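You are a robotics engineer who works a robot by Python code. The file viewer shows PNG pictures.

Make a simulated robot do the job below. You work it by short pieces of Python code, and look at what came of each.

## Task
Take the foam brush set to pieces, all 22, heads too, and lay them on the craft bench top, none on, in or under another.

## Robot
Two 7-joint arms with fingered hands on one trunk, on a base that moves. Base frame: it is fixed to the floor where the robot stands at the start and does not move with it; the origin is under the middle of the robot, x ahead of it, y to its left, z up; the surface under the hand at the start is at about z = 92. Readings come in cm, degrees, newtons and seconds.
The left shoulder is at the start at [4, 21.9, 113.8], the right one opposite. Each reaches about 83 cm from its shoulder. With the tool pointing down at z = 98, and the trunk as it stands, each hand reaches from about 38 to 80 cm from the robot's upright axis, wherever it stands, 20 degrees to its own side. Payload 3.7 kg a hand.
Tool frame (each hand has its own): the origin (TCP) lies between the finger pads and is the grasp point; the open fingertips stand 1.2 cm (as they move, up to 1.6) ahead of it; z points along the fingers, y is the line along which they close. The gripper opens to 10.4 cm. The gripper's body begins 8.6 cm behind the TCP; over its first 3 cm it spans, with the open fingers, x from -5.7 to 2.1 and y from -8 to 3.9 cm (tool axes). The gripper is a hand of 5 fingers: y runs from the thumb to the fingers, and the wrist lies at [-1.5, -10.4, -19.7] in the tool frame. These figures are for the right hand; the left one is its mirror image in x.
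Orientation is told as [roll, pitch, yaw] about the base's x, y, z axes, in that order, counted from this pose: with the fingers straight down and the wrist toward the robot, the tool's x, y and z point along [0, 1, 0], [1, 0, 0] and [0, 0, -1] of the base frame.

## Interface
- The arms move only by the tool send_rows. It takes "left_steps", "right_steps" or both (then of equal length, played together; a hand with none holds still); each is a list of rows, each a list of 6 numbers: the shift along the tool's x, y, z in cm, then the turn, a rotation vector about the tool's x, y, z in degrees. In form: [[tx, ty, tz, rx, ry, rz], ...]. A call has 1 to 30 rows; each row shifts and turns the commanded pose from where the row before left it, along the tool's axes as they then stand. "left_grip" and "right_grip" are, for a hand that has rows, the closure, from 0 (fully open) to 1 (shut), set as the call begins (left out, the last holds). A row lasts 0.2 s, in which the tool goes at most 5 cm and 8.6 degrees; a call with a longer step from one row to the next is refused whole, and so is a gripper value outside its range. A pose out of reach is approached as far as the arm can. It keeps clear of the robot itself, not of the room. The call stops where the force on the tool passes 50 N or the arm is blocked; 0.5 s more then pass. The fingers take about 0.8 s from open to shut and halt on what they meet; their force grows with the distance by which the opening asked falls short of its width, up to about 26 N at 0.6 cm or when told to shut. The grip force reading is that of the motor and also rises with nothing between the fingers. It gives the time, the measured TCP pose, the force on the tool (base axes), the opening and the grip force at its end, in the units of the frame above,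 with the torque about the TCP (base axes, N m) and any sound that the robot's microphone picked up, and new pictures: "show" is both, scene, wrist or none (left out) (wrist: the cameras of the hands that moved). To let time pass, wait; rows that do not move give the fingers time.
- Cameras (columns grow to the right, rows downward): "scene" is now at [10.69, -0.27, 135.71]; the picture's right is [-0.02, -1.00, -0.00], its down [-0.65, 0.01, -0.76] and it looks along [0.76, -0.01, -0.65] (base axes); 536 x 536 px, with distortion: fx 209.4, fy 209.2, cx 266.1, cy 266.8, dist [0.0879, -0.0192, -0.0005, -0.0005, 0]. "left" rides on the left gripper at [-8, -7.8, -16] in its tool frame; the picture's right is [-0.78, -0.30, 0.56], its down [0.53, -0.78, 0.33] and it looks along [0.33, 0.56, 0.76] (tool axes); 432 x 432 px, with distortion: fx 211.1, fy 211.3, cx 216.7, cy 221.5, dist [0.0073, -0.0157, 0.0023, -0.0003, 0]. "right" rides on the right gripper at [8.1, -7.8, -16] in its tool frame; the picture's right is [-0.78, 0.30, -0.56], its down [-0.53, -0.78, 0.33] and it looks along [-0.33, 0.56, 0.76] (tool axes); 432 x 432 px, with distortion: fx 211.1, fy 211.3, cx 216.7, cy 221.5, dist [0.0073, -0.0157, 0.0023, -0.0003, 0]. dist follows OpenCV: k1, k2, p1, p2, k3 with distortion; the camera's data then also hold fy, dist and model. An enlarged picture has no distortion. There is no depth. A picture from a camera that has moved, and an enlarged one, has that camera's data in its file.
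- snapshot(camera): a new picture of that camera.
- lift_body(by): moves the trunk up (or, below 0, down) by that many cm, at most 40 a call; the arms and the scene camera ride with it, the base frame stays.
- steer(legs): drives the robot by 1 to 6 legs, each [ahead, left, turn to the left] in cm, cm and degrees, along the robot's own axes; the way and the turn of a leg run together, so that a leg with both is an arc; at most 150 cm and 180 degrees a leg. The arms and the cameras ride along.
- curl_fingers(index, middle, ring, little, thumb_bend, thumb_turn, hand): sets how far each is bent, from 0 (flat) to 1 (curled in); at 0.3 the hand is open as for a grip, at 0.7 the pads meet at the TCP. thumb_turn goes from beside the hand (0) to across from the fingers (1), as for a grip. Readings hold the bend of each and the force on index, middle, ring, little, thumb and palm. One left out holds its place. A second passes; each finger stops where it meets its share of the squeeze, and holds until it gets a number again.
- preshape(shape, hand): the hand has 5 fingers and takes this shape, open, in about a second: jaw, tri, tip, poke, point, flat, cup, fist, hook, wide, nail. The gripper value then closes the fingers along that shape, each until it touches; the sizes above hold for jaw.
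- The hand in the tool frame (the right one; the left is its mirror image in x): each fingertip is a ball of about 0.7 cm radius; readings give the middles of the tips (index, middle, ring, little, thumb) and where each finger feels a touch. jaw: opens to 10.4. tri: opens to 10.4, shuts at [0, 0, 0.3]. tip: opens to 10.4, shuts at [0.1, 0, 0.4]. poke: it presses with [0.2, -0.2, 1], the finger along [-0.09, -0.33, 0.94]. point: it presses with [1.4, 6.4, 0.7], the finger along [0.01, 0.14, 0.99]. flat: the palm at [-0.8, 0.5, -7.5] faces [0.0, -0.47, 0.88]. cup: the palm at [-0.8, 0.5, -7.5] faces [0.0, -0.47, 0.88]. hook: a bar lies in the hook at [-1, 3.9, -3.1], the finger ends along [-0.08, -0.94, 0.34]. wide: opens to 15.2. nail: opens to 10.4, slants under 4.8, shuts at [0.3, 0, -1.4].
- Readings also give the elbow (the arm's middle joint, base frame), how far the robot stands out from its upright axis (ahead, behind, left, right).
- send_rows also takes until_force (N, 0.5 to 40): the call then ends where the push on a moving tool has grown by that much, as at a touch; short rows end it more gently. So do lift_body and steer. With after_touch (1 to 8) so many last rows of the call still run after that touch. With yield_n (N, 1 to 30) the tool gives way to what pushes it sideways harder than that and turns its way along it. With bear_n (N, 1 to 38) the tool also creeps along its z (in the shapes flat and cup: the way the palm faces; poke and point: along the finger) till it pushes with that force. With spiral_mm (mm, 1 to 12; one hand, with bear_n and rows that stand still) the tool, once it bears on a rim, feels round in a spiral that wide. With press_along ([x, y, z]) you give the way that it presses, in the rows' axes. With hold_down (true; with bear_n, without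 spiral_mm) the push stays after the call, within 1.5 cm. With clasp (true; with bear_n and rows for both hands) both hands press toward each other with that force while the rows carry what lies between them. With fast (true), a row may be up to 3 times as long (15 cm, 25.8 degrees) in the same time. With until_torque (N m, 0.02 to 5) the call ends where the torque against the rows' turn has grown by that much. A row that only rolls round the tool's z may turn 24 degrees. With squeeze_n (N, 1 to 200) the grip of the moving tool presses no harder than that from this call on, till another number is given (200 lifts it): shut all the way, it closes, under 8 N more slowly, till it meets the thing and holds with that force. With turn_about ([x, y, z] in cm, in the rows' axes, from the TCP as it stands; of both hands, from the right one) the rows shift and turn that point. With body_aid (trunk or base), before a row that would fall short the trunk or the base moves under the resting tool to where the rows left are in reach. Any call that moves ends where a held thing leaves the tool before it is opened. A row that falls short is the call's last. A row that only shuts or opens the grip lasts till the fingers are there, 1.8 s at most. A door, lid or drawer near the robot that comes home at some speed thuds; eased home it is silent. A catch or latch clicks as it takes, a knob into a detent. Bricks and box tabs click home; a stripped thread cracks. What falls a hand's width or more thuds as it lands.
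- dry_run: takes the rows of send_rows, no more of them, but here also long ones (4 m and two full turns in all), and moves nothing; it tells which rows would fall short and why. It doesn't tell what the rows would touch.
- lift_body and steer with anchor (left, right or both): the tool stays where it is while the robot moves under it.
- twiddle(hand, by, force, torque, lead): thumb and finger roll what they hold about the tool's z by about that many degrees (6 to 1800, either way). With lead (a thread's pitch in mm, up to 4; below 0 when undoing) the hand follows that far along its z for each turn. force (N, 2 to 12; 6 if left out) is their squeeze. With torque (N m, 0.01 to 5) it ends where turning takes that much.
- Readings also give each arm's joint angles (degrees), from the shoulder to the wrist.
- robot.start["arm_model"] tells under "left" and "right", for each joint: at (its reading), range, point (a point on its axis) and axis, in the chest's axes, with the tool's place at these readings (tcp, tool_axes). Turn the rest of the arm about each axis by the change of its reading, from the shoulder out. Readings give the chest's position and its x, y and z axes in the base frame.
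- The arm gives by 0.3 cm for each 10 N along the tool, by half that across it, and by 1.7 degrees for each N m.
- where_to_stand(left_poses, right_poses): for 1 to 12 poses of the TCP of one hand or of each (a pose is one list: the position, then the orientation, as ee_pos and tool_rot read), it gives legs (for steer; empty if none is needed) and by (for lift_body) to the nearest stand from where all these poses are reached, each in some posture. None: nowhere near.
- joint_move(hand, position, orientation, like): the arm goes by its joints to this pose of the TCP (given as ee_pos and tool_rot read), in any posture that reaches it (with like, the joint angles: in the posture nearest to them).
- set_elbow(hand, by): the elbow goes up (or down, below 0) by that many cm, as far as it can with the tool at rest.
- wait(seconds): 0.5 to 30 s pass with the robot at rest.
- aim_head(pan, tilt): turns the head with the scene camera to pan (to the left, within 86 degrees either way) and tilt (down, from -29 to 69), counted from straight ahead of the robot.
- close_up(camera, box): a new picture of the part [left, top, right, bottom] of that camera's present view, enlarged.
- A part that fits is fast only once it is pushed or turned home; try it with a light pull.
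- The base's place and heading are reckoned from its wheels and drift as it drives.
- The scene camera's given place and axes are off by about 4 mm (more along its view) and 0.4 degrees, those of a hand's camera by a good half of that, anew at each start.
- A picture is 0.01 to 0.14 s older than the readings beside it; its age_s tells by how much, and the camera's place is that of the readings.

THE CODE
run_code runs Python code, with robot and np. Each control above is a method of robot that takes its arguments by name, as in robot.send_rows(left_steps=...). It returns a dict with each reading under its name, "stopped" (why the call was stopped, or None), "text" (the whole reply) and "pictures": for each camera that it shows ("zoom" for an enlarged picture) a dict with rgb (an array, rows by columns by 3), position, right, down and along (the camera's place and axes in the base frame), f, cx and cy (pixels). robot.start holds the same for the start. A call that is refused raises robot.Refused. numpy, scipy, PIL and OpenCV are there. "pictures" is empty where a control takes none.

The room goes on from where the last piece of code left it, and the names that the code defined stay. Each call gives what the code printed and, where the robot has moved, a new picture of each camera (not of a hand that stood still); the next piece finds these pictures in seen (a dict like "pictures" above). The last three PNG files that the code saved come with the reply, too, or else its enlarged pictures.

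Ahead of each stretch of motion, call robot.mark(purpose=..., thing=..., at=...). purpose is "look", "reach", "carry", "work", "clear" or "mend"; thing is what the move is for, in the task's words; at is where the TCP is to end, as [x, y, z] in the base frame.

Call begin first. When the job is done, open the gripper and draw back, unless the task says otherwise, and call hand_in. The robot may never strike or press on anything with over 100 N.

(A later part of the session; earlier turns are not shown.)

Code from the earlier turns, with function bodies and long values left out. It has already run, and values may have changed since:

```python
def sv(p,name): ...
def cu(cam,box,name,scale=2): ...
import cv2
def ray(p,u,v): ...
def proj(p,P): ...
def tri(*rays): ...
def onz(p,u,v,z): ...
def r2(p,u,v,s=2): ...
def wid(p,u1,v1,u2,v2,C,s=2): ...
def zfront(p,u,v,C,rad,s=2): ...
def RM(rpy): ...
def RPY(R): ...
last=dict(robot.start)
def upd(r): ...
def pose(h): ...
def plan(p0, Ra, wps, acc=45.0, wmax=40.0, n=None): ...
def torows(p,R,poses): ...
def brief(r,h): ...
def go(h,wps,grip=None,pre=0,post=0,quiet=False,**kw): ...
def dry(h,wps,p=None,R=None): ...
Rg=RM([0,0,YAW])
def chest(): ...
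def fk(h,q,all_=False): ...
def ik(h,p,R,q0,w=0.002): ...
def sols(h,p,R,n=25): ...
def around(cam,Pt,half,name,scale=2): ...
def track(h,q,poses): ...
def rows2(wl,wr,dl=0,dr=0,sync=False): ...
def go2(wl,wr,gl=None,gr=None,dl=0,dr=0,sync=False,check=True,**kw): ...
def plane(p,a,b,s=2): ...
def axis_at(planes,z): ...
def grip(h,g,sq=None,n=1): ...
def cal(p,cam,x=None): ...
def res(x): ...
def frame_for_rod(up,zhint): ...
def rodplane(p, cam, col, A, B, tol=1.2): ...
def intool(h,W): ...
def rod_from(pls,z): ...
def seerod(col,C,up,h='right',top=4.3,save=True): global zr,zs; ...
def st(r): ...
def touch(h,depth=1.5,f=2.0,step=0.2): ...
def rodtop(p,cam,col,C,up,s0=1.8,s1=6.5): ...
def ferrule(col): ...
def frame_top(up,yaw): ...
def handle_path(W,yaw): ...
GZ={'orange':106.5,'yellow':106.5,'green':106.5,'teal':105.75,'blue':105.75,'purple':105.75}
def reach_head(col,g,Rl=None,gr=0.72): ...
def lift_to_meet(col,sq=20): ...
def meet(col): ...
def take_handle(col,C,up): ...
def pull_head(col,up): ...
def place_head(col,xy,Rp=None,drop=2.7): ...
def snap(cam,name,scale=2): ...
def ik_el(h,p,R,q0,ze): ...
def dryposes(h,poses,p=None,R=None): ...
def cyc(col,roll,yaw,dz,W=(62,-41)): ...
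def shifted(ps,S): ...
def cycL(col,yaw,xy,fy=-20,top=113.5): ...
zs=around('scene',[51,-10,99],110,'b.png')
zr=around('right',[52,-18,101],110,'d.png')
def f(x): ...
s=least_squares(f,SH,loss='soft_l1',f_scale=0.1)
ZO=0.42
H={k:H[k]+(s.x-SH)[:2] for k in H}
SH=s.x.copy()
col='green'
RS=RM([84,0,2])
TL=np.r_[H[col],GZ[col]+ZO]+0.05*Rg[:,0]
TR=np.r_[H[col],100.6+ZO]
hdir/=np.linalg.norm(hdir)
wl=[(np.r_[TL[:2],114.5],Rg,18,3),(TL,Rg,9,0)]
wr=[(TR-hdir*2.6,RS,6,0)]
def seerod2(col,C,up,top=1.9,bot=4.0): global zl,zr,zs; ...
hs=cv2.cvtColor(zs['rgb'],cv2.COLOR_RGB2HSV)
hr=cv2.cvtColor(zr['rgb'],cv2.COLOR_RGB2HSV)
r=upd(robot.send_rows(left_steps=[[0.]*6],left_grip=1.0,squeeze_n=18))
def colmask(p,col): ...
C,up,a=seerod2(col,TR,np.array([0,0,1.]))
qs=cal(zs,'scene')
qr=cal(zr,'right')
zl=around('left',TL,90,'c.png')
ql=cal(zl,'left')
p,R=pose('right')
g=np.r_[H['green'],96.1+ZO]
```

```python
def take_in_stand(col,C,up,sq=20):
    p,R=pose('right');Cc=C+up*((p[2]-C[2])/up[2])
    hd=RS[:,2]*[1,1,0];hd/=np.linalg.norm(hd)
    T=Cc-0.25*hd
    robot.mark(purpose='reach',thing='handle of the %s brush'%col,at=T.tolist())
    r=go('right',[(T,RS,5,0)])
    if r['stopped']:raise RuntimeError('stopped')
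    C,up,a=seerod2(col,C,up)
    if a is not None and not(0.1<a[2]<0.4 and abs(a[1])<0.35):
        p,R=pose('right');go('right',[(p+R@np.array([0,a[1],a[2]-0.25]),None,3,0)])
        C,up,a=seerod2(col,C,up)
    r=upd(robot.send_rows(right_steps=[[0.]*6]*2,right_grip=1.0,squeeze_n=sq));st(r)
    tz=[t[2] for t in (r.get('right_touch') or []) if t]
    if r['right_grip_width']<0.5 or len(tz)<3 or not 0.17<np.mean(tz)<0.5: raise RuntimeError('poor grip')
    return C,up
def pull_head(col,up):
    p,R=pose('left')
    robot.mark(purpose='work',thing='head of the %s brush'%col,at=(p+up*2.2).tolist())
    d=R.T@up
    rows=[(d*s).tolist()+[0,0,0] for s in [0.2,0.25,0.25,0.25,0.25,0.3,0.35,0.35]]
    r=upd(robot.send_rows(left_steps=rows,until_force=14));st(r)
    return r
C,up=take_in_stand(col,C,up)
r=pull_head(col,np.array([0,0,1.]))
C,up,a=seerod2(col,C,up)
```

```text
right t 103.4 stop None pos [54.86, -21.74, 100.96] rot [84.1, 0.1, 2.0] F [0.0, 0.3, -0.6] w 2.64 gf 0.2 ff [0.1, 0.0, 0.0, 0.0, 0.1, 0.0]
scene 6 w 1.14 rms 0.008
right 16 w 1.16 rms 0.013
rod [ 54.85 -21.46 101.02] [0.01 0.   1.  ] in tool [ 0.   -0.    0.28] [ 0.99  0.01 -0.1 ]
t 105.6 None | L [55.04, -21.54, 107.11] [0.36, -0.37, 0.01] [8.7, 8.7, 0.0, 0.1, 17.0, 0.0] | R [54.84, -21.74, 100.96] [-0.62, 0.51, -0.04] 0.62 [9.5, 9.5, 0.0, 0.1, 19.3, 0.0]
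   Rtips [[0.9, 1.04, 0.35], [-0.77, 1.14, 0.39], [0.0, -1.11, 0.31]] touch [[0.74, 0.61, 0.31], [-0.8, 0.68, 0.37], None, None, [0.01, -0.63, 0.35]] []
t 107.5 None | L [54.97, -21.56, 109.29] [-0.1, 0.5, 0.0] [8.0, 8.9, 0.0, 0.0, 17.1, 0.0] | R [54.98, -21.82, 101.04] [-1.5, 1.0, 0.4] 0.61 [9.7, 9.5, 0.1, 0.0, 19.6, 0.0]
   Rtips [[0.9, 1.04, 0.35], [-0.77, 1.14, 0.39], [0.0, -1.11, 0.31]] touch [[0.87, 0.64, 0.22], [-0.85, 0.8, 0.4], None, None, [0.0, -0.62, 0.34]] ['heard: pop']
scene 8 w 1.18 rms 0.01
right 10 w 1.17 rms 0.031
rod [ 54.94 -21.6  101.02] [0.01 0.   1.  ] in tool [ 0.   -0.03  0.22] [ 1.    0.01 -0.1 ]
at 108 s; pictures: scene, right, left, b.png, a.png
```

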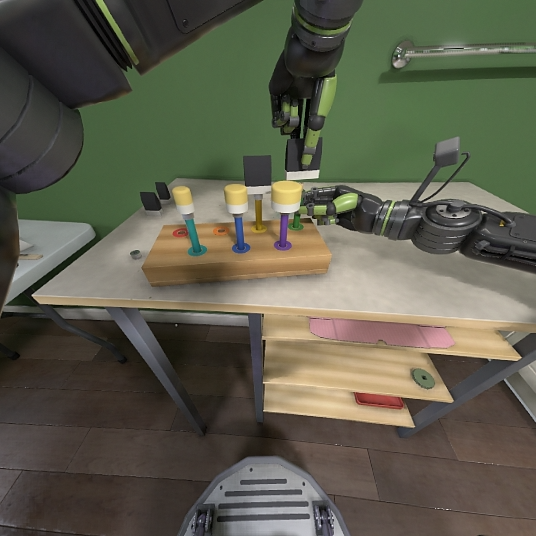

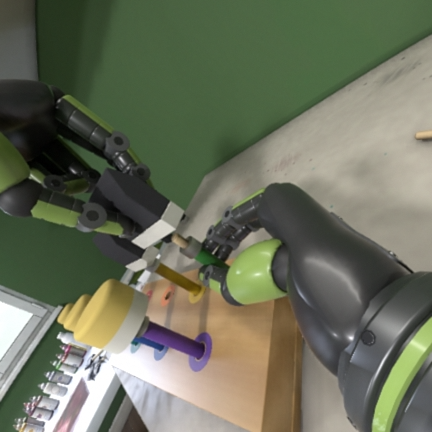

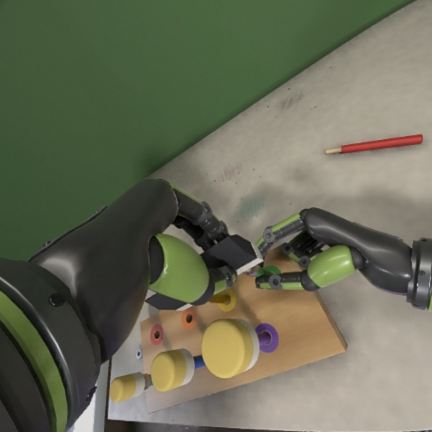

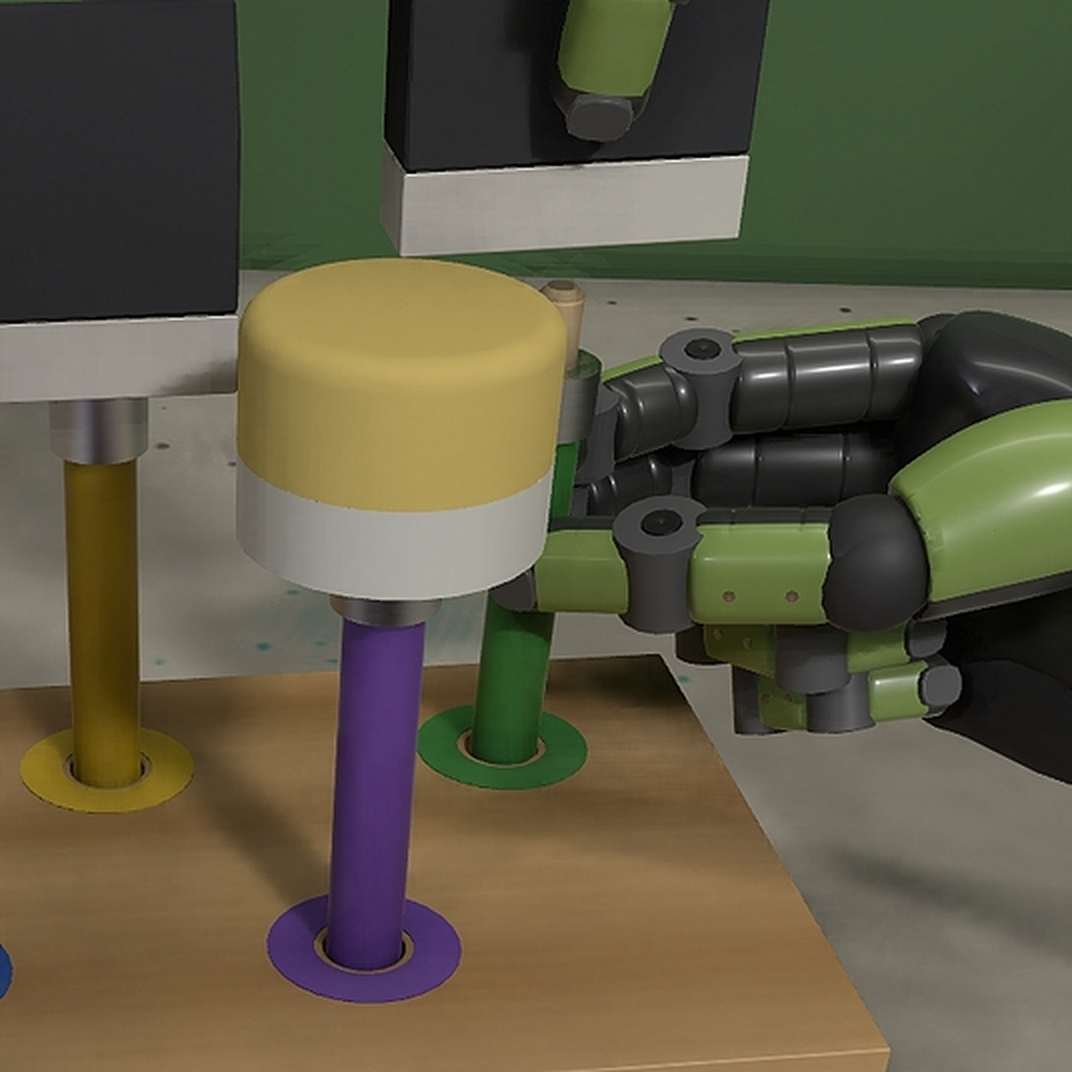

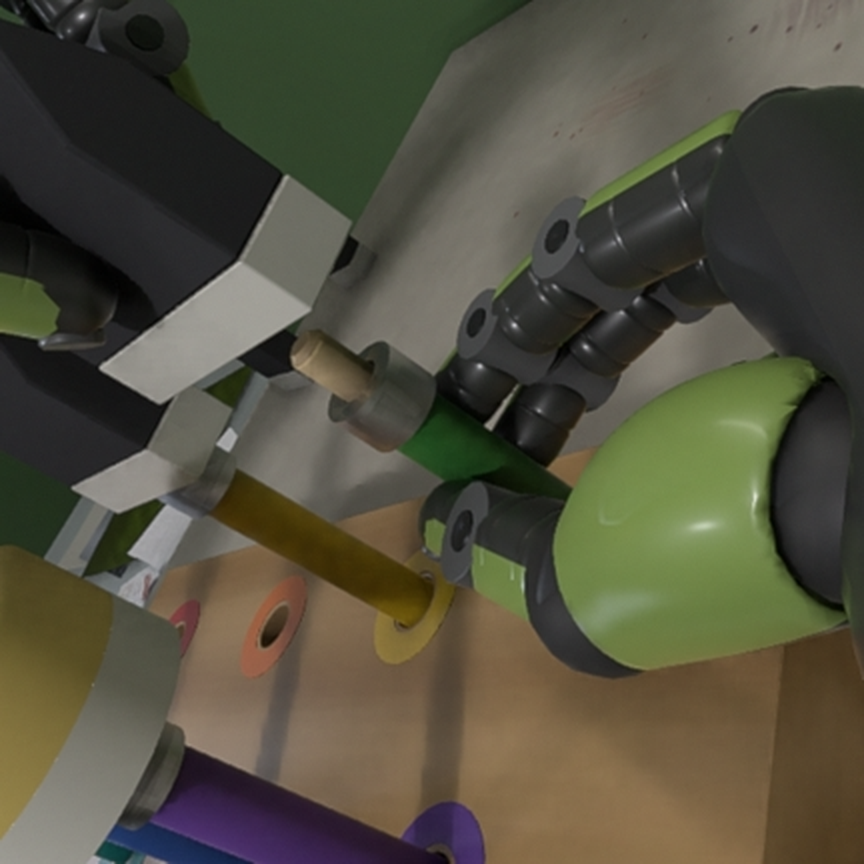

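```python
def place_head(col,xy,drop,top,Rp=None,via=None):
    Rp=RM([0,0,0]) if Rp is None else Rp
    W=np.array([xy[0],xy[1],92+ZO+drop])
    robot.mark(purpose='carry',thing='head of the %s brush'%col,at=W.tolist())
    p,R=pose('left');pr,Rr_=pose('right')
    wl=[(np.r_[p[:2],top],None,14,1.5),(np.array(via if via is not None else [p[0]+2,-3,top]),None,22,6),(W+[-1,0,10],Rp,22,4),(W+[0,0,3.5],Rp,16,1),(W+[0,0,0.5],Rp,9,0)]
    r=go2(wl,[(pr,None,5,0)],gl=1.0,gr=1.0,squeeze_n=7);print(r['right_fingertips'],r.get('right_touch'))
    if r['stopped']:raise RuntimeError('stopped')
    r=touch('left',1.6)
    if not r['stopped']:raise RuntimeError('no touch')
    return W
def to_ferrule(col,C,up,g,top,yaw=-25,hover=2.4):
    Ft=C+up*((103.72+ZO-C[2])/up[2]);Rf=RM([0,0,yaw]);T=Ft+[0,0,0.05]+0.05*Rf[:,0]
    p,R=pose('left')
    robot.mark(purpose='clear',thing='head of the %s brush'%col,at=(p+[0,0,7]).tolist())
    grip('left',g)
    robot.mark(purpose='reach',thing='ferrule of the %s brush'%col,at=T.tolist())
    wl=[(p+[0,0,5],None,12,1.5),(np.array([p[0]-2,p[1]-3,top-2]),None,22,5),(np.array([T[0]+2,T[1]+12 if T[1]+12<p[1]-5 else (T[1]+p[1])/2,top]),Rf,22,5),(np.r_[T[:2],top],Rf,16,2),(T+[0,0,hover],Rf,8,0)]
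    pr,Rr_=pose('right')
    r=go2(wl,[(pr,None,5,0)],gl=0.68)
    return T,Rf
W=place_head(col,(63.5,14.3),3.0,114.5)
zl=around('left',W,110,'c.png')
```

```text
left t 111.8 stop None pos [63.63, 14.29, 96.09] rot [0.0, -0.2, 0.1] F [-0.8, 0.4, 0.9] w 1.12 gf 7.0 ff [3.6, 3.7, 0.1, 0.0, 7.3, 0.0]
right t 111.8 stop None pos [54.99, -21.79, 101.05] rot [84.1, 0.3, 1.9] F [-0.1, -0.9, 0.1] w 0.68 gf 6.6 ff [3.8, 4.4, 0.0, 0.1, 8.2, 0.0]
[[0.9, 1.04, 0.35], [-0.86, 1.12, 0.44], [-2.49, -0.45, -6.5], [-3.67, -0.52, -7.0], [-0.17, -1.3, 0.29]] [[0.84, 0.58, 0.26], [-0.97, 0.55, 0.38], None, None, [0.07, -0.66, 0.27]]
left t 113.8 stop stopped in row 7 (left hand): the force on the tool changed by as much as was asked; the commanded pose now lies on the row's line, as far along as the tool got pos [63.59, 14.3, 95.06] rot [0.0, -0.2, 0.1] F [0.7, 0.0, 1.9] w 1.15 gf 6.8 ff [3.9, 3.8, 0.1, 0.1, 7.8, 0.0]
at 114 s; pictures: scene, left, c.png
```

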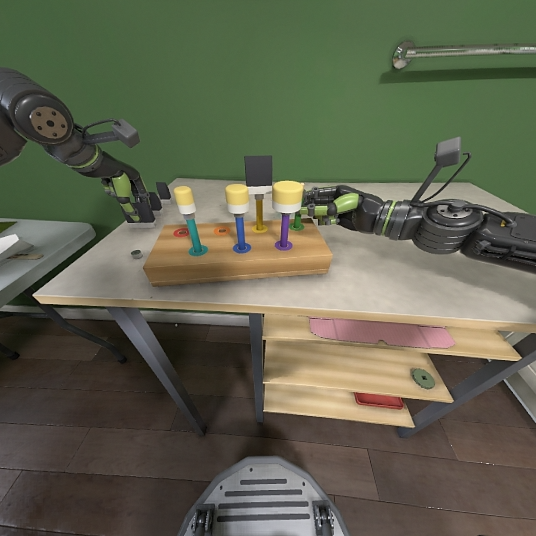

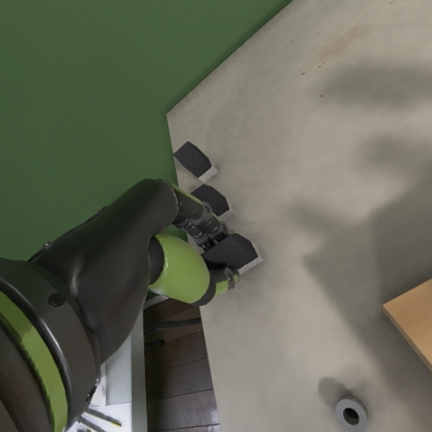

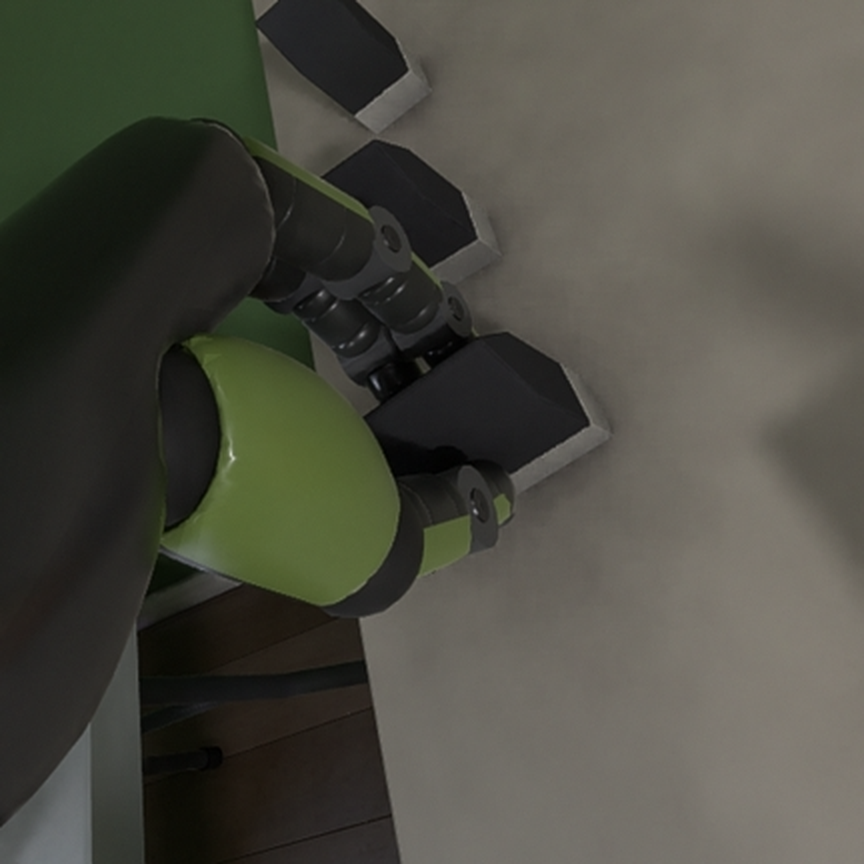

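```python
T,Rf=to_ferrule(col,C,up,0.66,113.0)
C,up,a=seerod2(col,C,up)
zl=around('left',T,70,'c.png');print(T,intool('left',T))
for z_,cam in((zs,'scene'),(zr,'right'),(zl,'left')):print(cam,proj(cal(z_,cam),T)*2+.5)
```

```text
left t 115.3 stop None pos [63.59, 14.32, 95.03] rot [0.0, -0.2, 0.1] F [0.3, 0.4, -0.1] w 3.36 gf 0.1 ff [0.0, 0.0, 0.0, 0.0, 0.0, 0.0]
left t 120.1 stop None pos [55.01, -21.58, 106.46] rot [0.2, 0.1, -25.0] F [0.6, 0.2, 0.6] w 3.22 gf 0.0 ff [0.0, 0.0, 0.0, 0.1, 0.0, 0.1]
right t 120.1 stop None pos [54.98, -21.77, 101.04] rot [84.1, 0.3, 1.9] F [0.0, -0.2, 0.2] w 0.49 gf 7.0 ff [3.6, 3.6, 0.0, 0.0, 7.7, 0.1]
scene 8 w 1.18 rms 0.002
right 10 w 1.2 rms 0.03
rod [ 54.89 -21.53 101.02] [ 0. -0.  1.] in tool [ 0.   -0.08  0.24] [ 0.99 -0.01 -0.1 ]
[ 55.   -21.54 104.19] [ 0.02 -0.02  2.27]
scene [543.32 360.66]
right [332.62 371.24]
left [443.36 432.87]
at 120 s; pictures: scene, left, b.png, a.png, c.png
```

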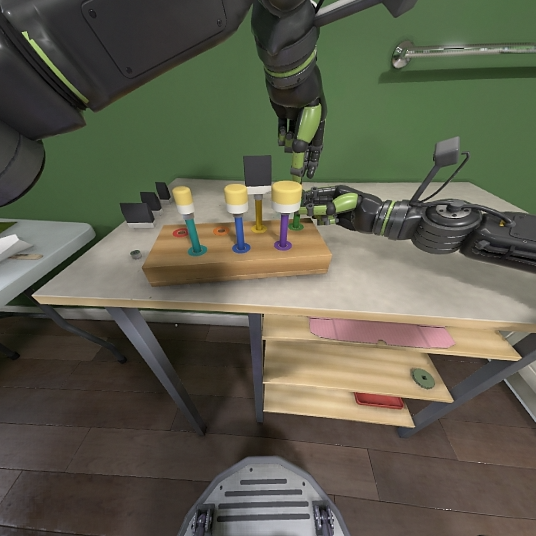

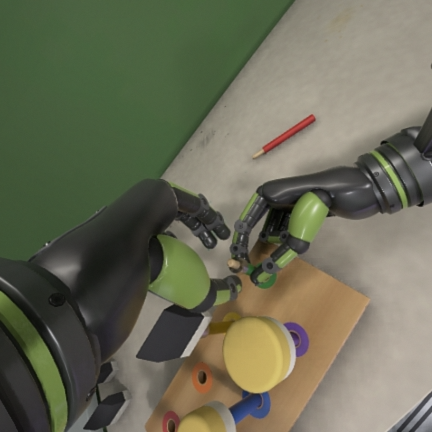

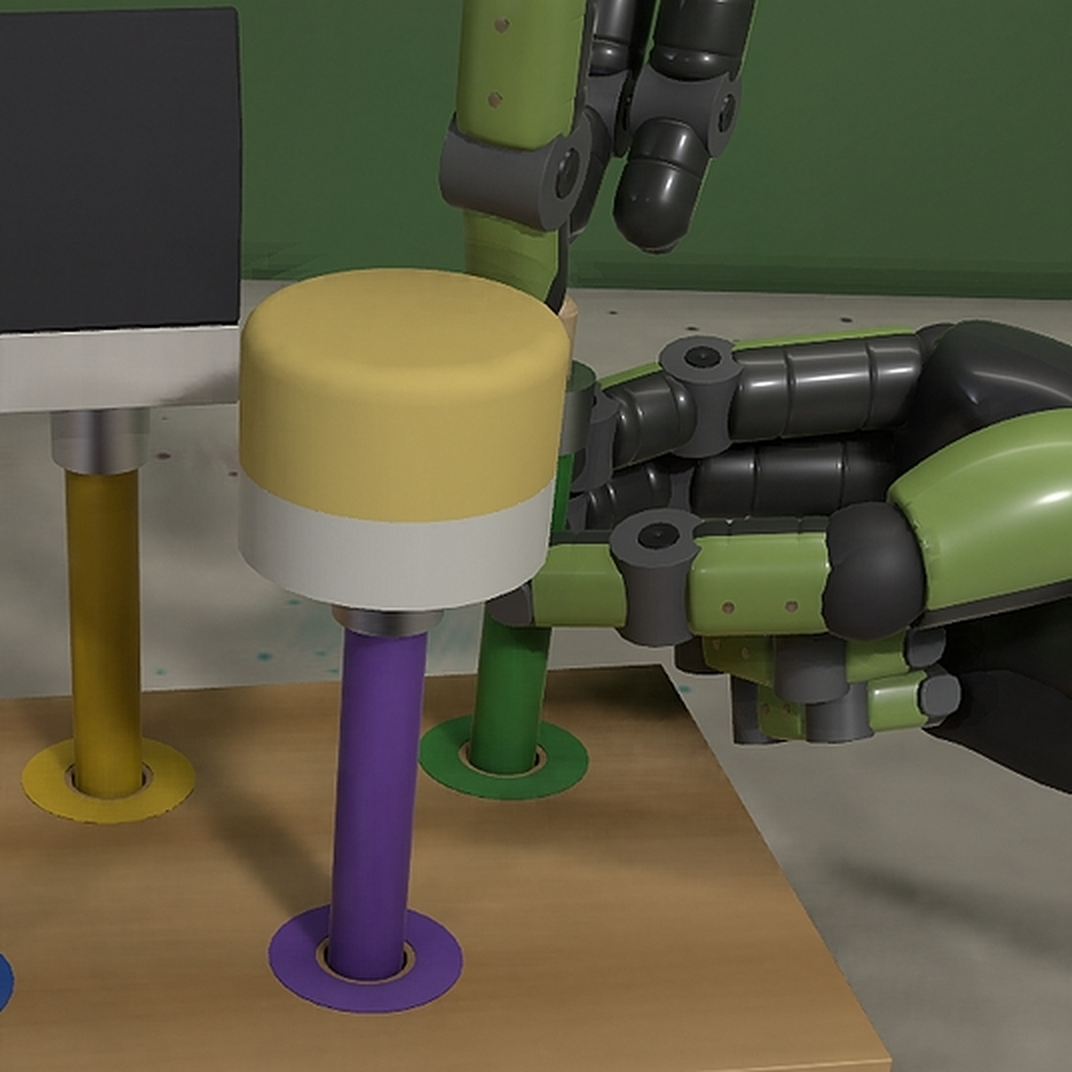

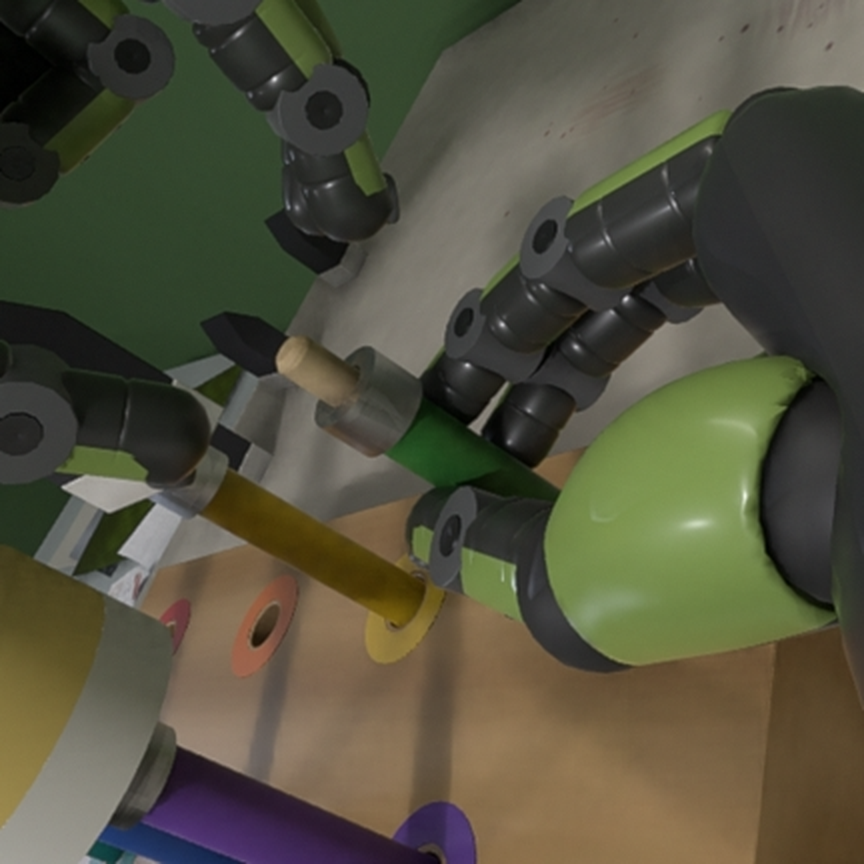

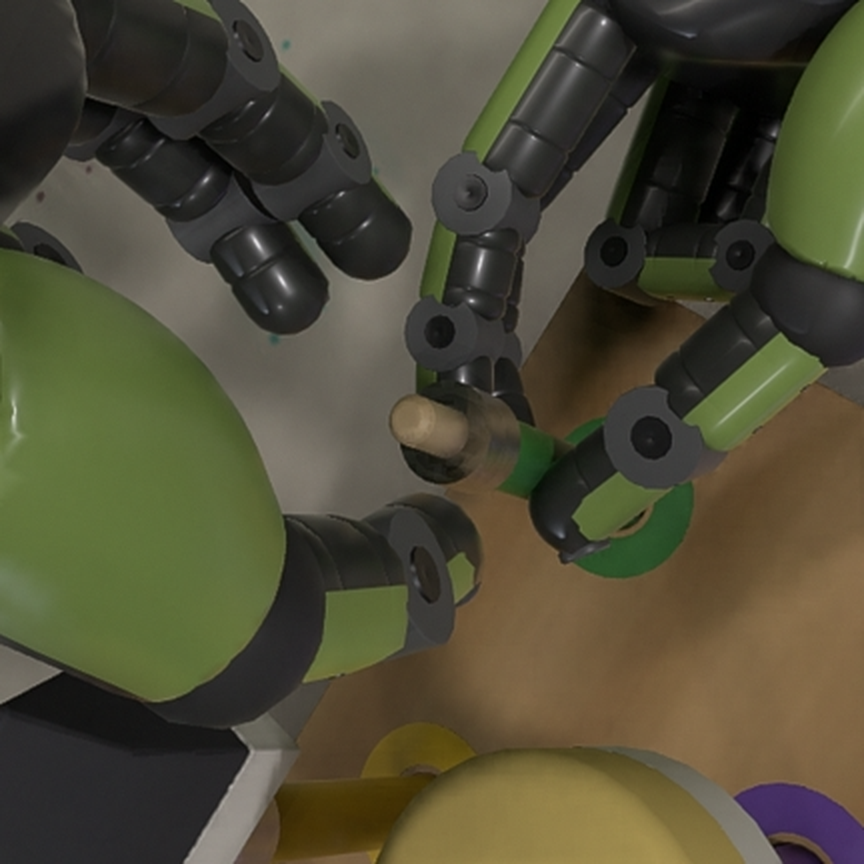

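```python
Ft,e=tri(r2(cal(zr,'right'),347,387),r2(cal(zl,'left'),445,432));print(Ft,e,intool('left',Ft))
def take_ferrule(col,Ft,Rf,dz=0.12):
    T=Ft+[0,0,dz]+0.05*Rf[:,0]
    r=go('left',[(T,Rf,5,0)],grip=0.73)
    print(r['right_finger forces'])
    r=upd(robot.send_rows(left_steps=[[0.]*6],left_grip=1.0,squeeze_n=4));brief(r,'left');print(r.get('left_touch'))
    tt=[t for t in (r.get('left_touch') or []) if t]
    if len(tt)<3 or r['left_grip_width']<0.6: raise RuntimeError('poor ferrule grip')
    p,R=pose('left')
    robot.mark(purpose='work',thing='ferrule of the %s brush'%col,at=(p+[0,0,3.4]).tolist())
    r=go('left',[(p+[0,0,3.4],None,5,0)]);print(r.get('left_touch'),r.get('right_touch'))
Fg=np.r_[(Ft[:2]+C[:2])/2,Ft[2]]
take_ferrule(col,Fg,Rf)
C,up,a=seerod2(col,C,up)
zl=around('left',Fg+[0,0,3],70,'c.png')
```

```text
[ 55.05 -21.48 103.83] [0.12693172227505906, 0.12693172227503427] [ 0.1  -0.    2.63]
left t 121.0 stop None pos [54.9, -21.26, 104.03] rot [-0.1, -0.1, -25.0] F [0.4, -0.4, 0.5] w 2.82 gf 0.0 ff [0.1, 0.0, 0.0, 0.0, 0.0, 0.0]
[3.1, 4.4, 0.0, 0.1, 7.6, 0.0]
left t 122.3 stop None pos [54.9, -21.29, 104.06] rot [-0.1, -0.1, -25.0] F [-0.5, -1.0, 0.3] w 0.9 gf 3.1 ff [2.4, 0.8, 0.1, 0.0, 2.7, 0.0]
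[[-0.39, 0.67, 0.47], [0.41, 0.55, 0.19], None, None, [0.15, -0.83, 0.28]]
left t 123.6 stop None pos [54.95, -21.51, 107.44] rot [-0.1, 0.0, -25.0] F [-0.4, -0.5, 0.0] w 0.66 gf 3.3 ff [2.8, 1.4, 0.1, 0.0, 3.4, 0.0]
[[-0.55, 0.65, 0.52], [0.4, 0.59, 0.42], None, None, [0.1, -0.82, 0.31]] [[0.92, 0.64, 0.47], [-0.85, 0.69, 0.42], None, None, [0.04, -0.54, 0.43]]
scene 8 w 1.18 rms 0.004
right 12 w 1.19 rms 0.013
rod [ 54.95 -21.58 101.02] [ 0.   -0.01  1.  ] in tool [0.   0.07 0.24] [ 0.99 -0.   -0.11]
at 124 s; pictures: scene, left, b.png, a.png, c.png
```

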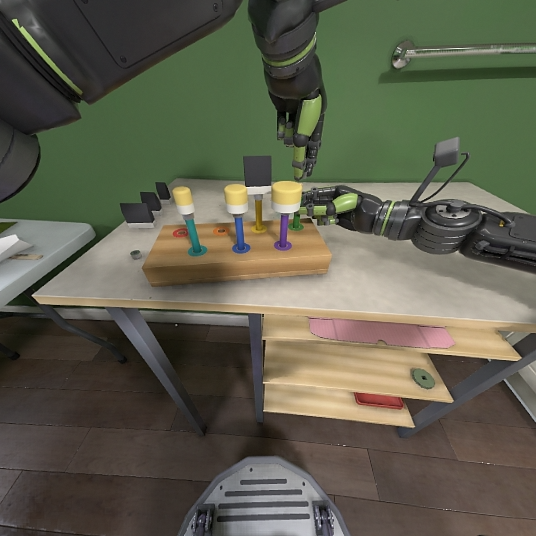

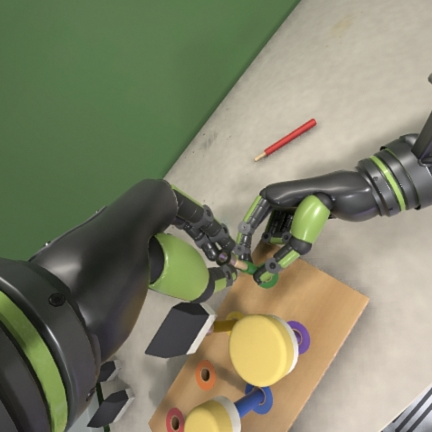

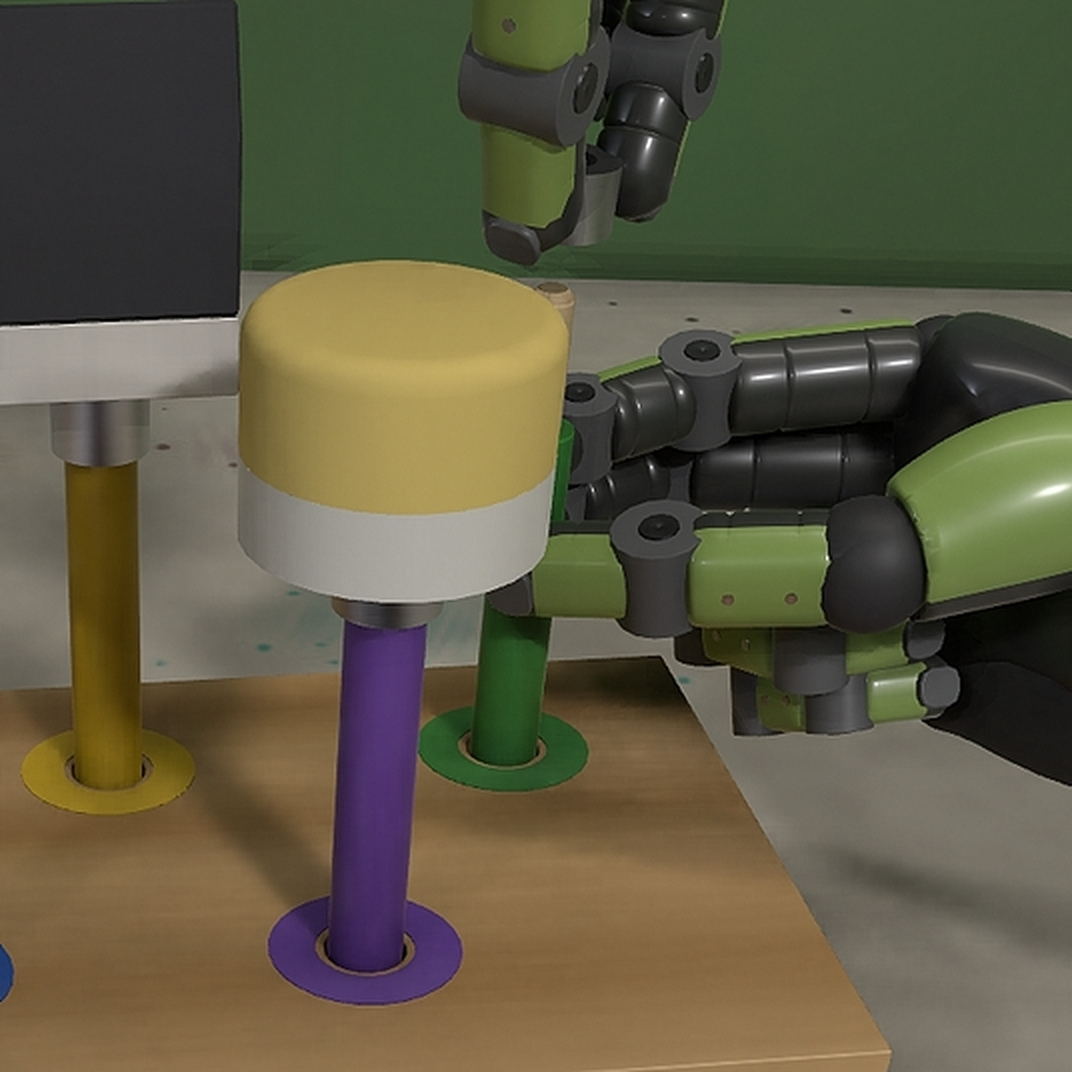

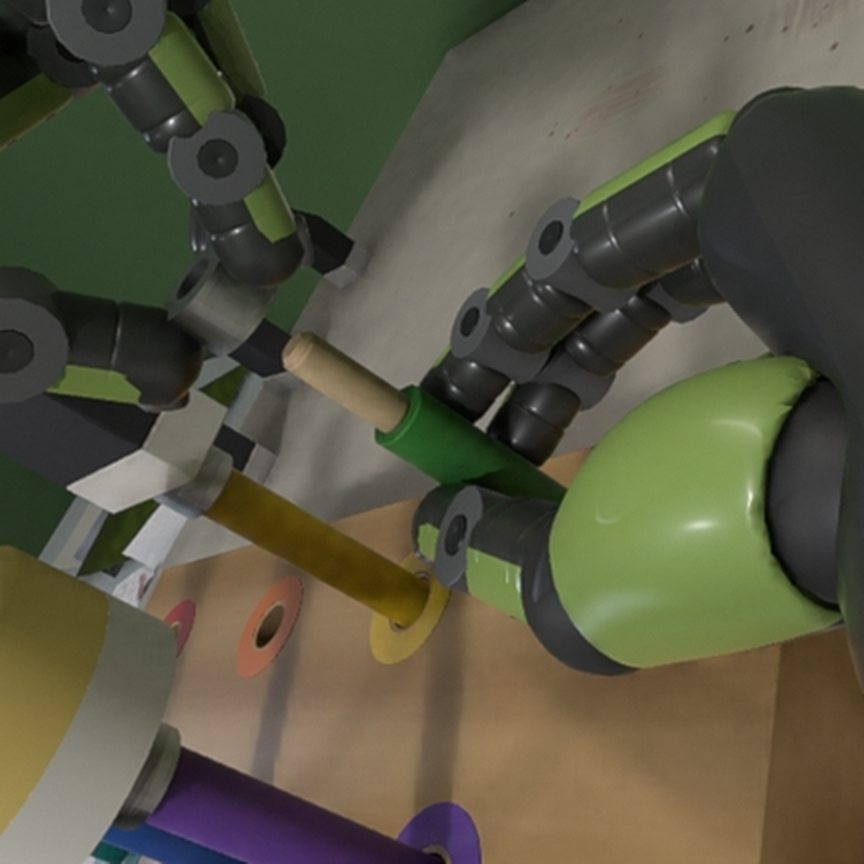

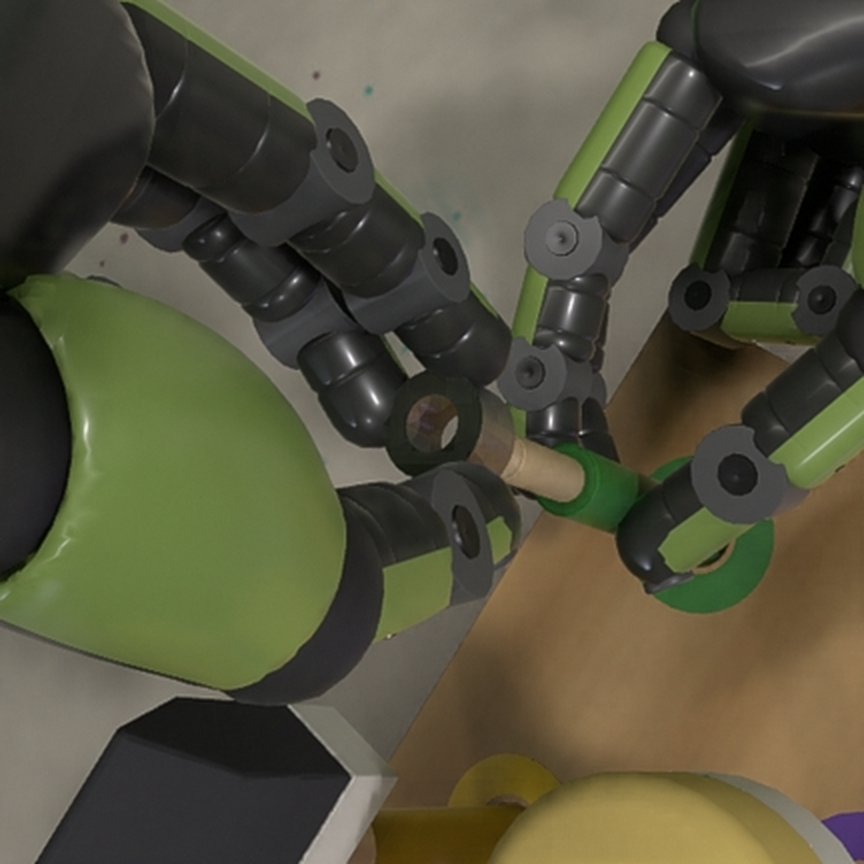

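```python
def lay_paths(WF,WH,yawH,top,roll):
    p,R=pose('left');pr,Rr_=pose('right');Rp=RM([0,0,0]);Rh=RM([roll-90,0,yawH])
    wl=[(np.r_[p[:2],top],None,12,1.5),(np.array([(p[0]+WF[0])/2,WF[1]-6,top]),Rp,22,6),(np.r_[WF[:2],101],Rp,20,3),(WF+[0,0,0.5],Rp,10,0)]
    wr=[(pr+[0,0,3.6],None,5,0.3),(pr+[0,0,5],None,10,1.0),(np.array([(pr[0]+WH[0])/2,min(pr[1]-8,-30),107.5]),RM([50,0,-12]),20,5),(np.r_[WH[:2],103],Rh,20,4),(WH+[0,0,0.6],Rh,10,0)]
    return wl,wr
def touch2(depth=1.4,f=2.0,step=0.2):
    a={}
    for h in('left','right'):
        p,R=pose(h);a[h+'_steps']=[(R.T@np.array([0,0,-step])).tolist()+[0,0,0]]*int(round(depth/step))
    r=upd(robot.send_rows(until_force=f,**a));brief(r,'left');brief(r,'right');return r
WF=np.array([51,17.2,93.25]);WH=np.array([62,-42,93.4])
robot.mark(purpose='carry',thing='ferrule and handle of the green brush',at=WH.tolist())
wl,wr=lay_paths(WF,WH,-25,113,84)
r=go2(wl,wr,dr=2);print(r['right_joint angles'],r['right_elbow'],r.get('right_touch'))
if not r['stopped']:
    r=touch('right',1.6);r=touch('left',1.4)
zr=around('right',WH,100,'a.png');zl=around('left',WF,60,'c.png')
```

```text
left t 129.2 stop None pos [51.11, 17.32, 93.77] rot [-0.2, 0.0, -0.1] F [-0.1, 0.2, -0.9] w 0.64 gf 3.2 ff [2.7, 0.9, 0.0, 0.1, 3.0, 0.0]
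right t 129.2 stop None pos [62.07, -42.07, 94.07] rot [-6.3, 0.1, -25.0] F [0.6, -0.4, -0.7] w 0.74 gf 7.2 ff [3.4, 4.1, 0.0, 0.1, 7.5, 0.0]
[-44.9, 142.1, 54.5, 88.9, -92.3, 77.3, -113.0] [29.04, -54.16, 114.23] [[0.86, 0.69, 0.39], [-0.9, 0.57, 0.38], None, None, [-0.04, -0.61, 0.28]]
right t 130.9 stop stopped in row 6 (right hand): the force on the tool changed by as much as was asked; the commanded pose now lies on the row's line, as far along as the tool got pos [62.05, -41.99, 93.26] rot [-6.3, 0.1, -25.0] F [-0.1, 0.3, 0.3] w 0.77 gf 6.8 ff [3.9, 4.0, 0.0, 0.1, 7.5, 0.0]
left t 132.3 stop stopped in row 4 (left hand): the force on the tool changed by as much as was asked; the commanded pose now lies on the row's line, as far along as the tool got pos [50.98, 17.2, 93.31] rot [-0.2, -0.1, -0.1] F [-0.7, 0.0, 1.9] w 0.71 gf 2.3 ff [4.4, 1.3, 0.1, 0.0, 3.7, 0.0]
at 132 s; pictures: scene, right, left, a.png, c.png
```

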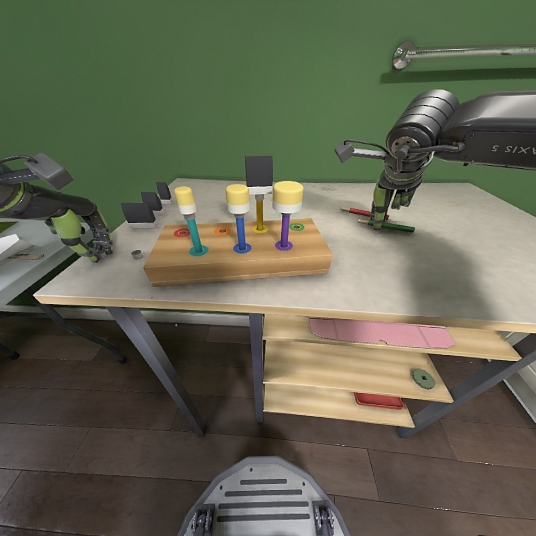

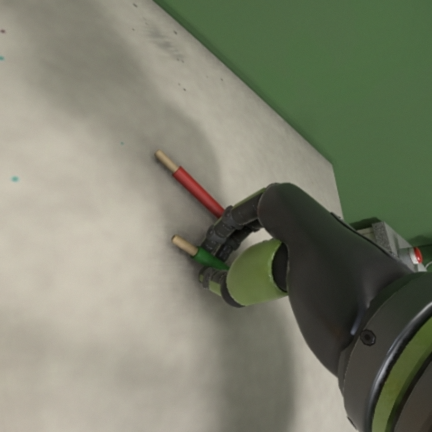

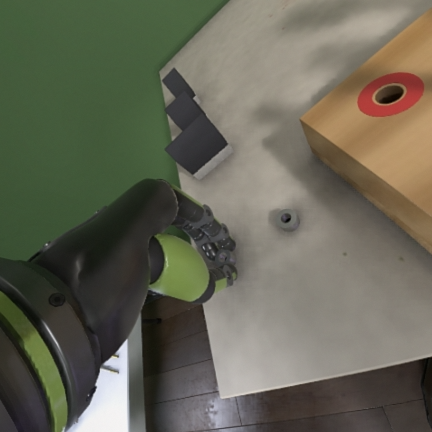

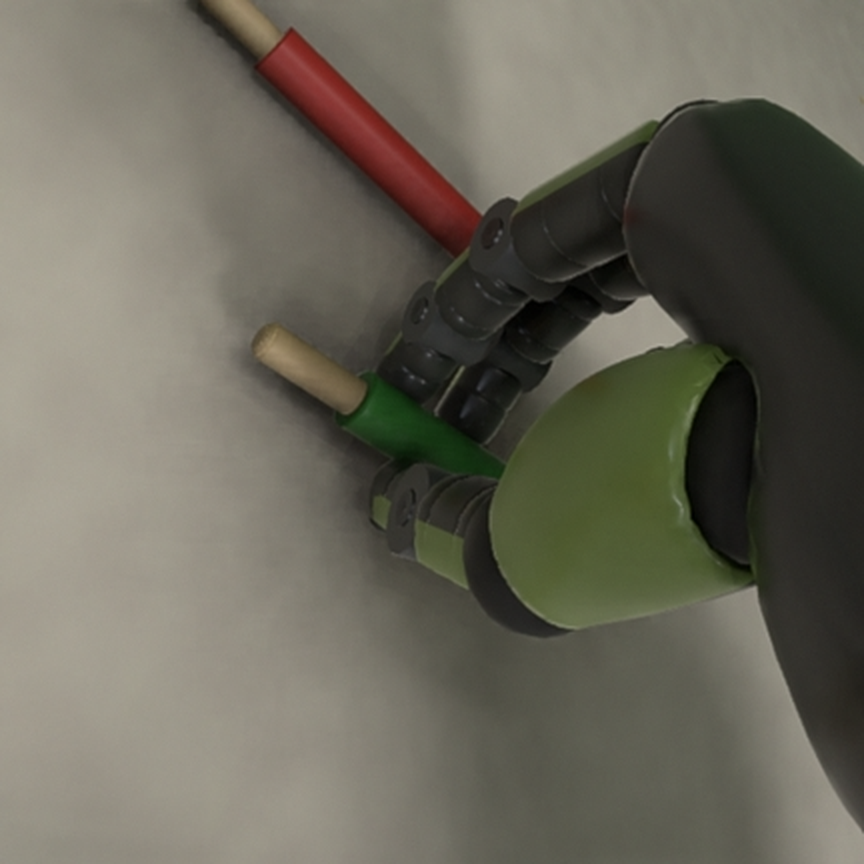

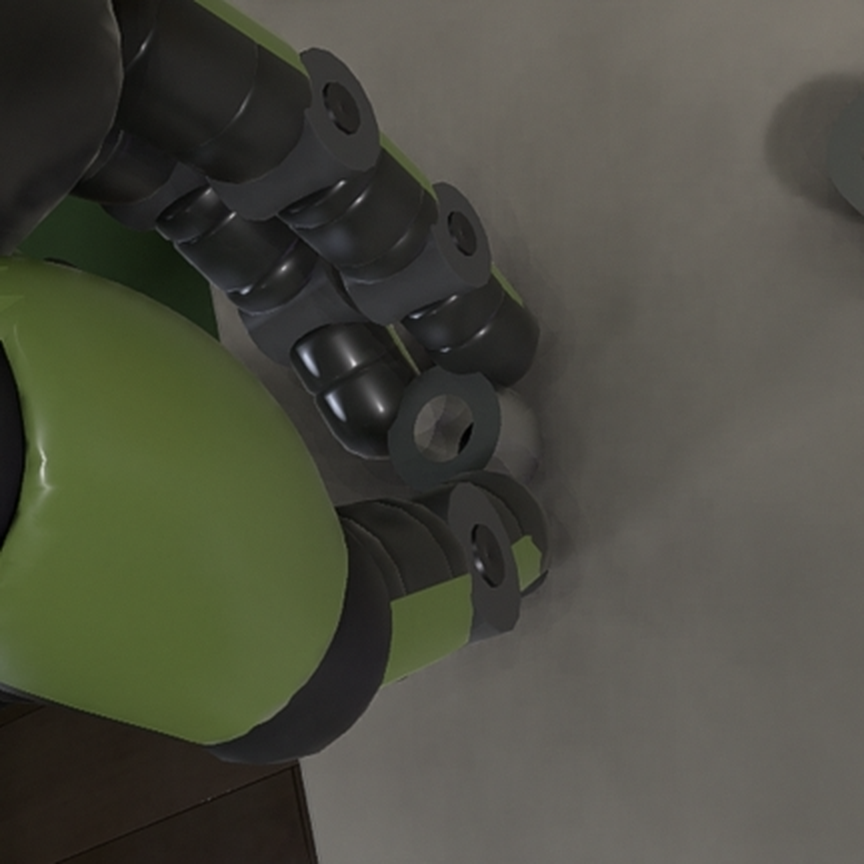

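```python
ZO=0.22
def release2(col,at):
    robot.mark(purpose='clear',thing='ferrule and handle of the %s brush'%col,at=list(at))
    r=upd(robot.send_rows(left_steps=[[0.]*6],right_steps=[[0.]*6],left_grip=0.7,right_grip=0.73));brief(r,'left');brief(r,'right')
def next_brush(col,g,yawL,rs,top,zR=100.75):
    global RS
    RS=RM(rs);Rl=RM([0,0,yawL])
    TL=np.r_[H[col],GZ[col]+ZO]+0.05*Rl[:,0];TR=np.r_[H[col],zR+ZO]
    robot.mark(purpose='reach',thing='head and handle of the %s brush'%col,at=TL.tolist())
    hd=RS[:,2]*[1,1,0];hd/=np.linalg.norm(hd)
    p,R=pose('left');pr,Rr_=pose('right')
    wl=[(p+[0,0,4],None,10,1),(np.array([p[0],p[1]-2,top]),None,24,6),(np.r_[TL[:2],top],Rl,22,3),(TL,Rl,9,0)]
    m=TR-hd*10;m[1]=min(m[1],-27)
    wr=[(pr+[0,0,3],None,8,1),(pr+[0,0,9],None,20,4),(np.array([m[0]+1,m[1]-3,105]),RM([62,0,rs[2]-5]),20,3),(TR-hd*7+[0,0,0.8],RS,16,2),(TR-hd*2.6,RS,8,0)]
    r=go2(wl,wr,gl=g,gr=0.72)
    print(r['right_joint angles'],r['right_elbow'],r['left_elbow'])
    return TL,TR
release2('green',WH+[0,0,8])
col='purple'
TL,TR=next_brush(col,0.42,-20,[78,0,0],113.5)
C,up,a=seerod2(col,TR,np.array([0,0,1.]),top=1.6)
zl=around('left',TL,110,'c.png')
```

```text
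left t 133.8 stop None pos [50.97, 17.21, 93.24] rot [-0.2, 0.0, -0.1] F [0.1, 0.5, -0.3] w 3.13 gf 0.1 ff [0.1, 0.0, 0.0, 0.0, 0.1, 0.0]
right t 133.8 stop None pos [62.05, -41.99, 93.26] rot [-6.3, 0.1, -25.0] F [0.1, -0.3, -1.1] w 2.78 gf 0.1 ff [0.2, 0.1, 0.0, 0.1, 0.0, 0.0]
left t 138.6 stop None pos [48.39, -18.18, 106.0] rot [0.2, 0.0, -20.1] F [0.0, 0.2, 0.2] w 6.06 gf 0.1 ff [0.0, 0.0, 0.1, 0.0, 0.0, 0.1]
right t 138.6 stop None pos [48.23, -20.82, 101.04] rot [78.1, -0.1, -0.1] F [-0.5, 0.6, 0.6] w 2.85 gf 0.1 ff [0.1, 0.0, 0.1, 0.0, 0.0, 0.1]
[-53.9, 112.0, 64.8, 131.2, -119.2, 10.6, -52.1] [21.22, -64.62, 104.02] [33.83, 14.65, 116.88]
scene 21 w 1.19 rms 0.007
right 22 w 1.1 rms 0.013
rod [ 48.18 -18.32 100.97] [-0.  0.  1.] in tool [ 0.   -0.06  2.55] [ 0.98 -0.   -0.21]
at 139 s; pictures: scene, right, left, b.png, a.png, c.png
```

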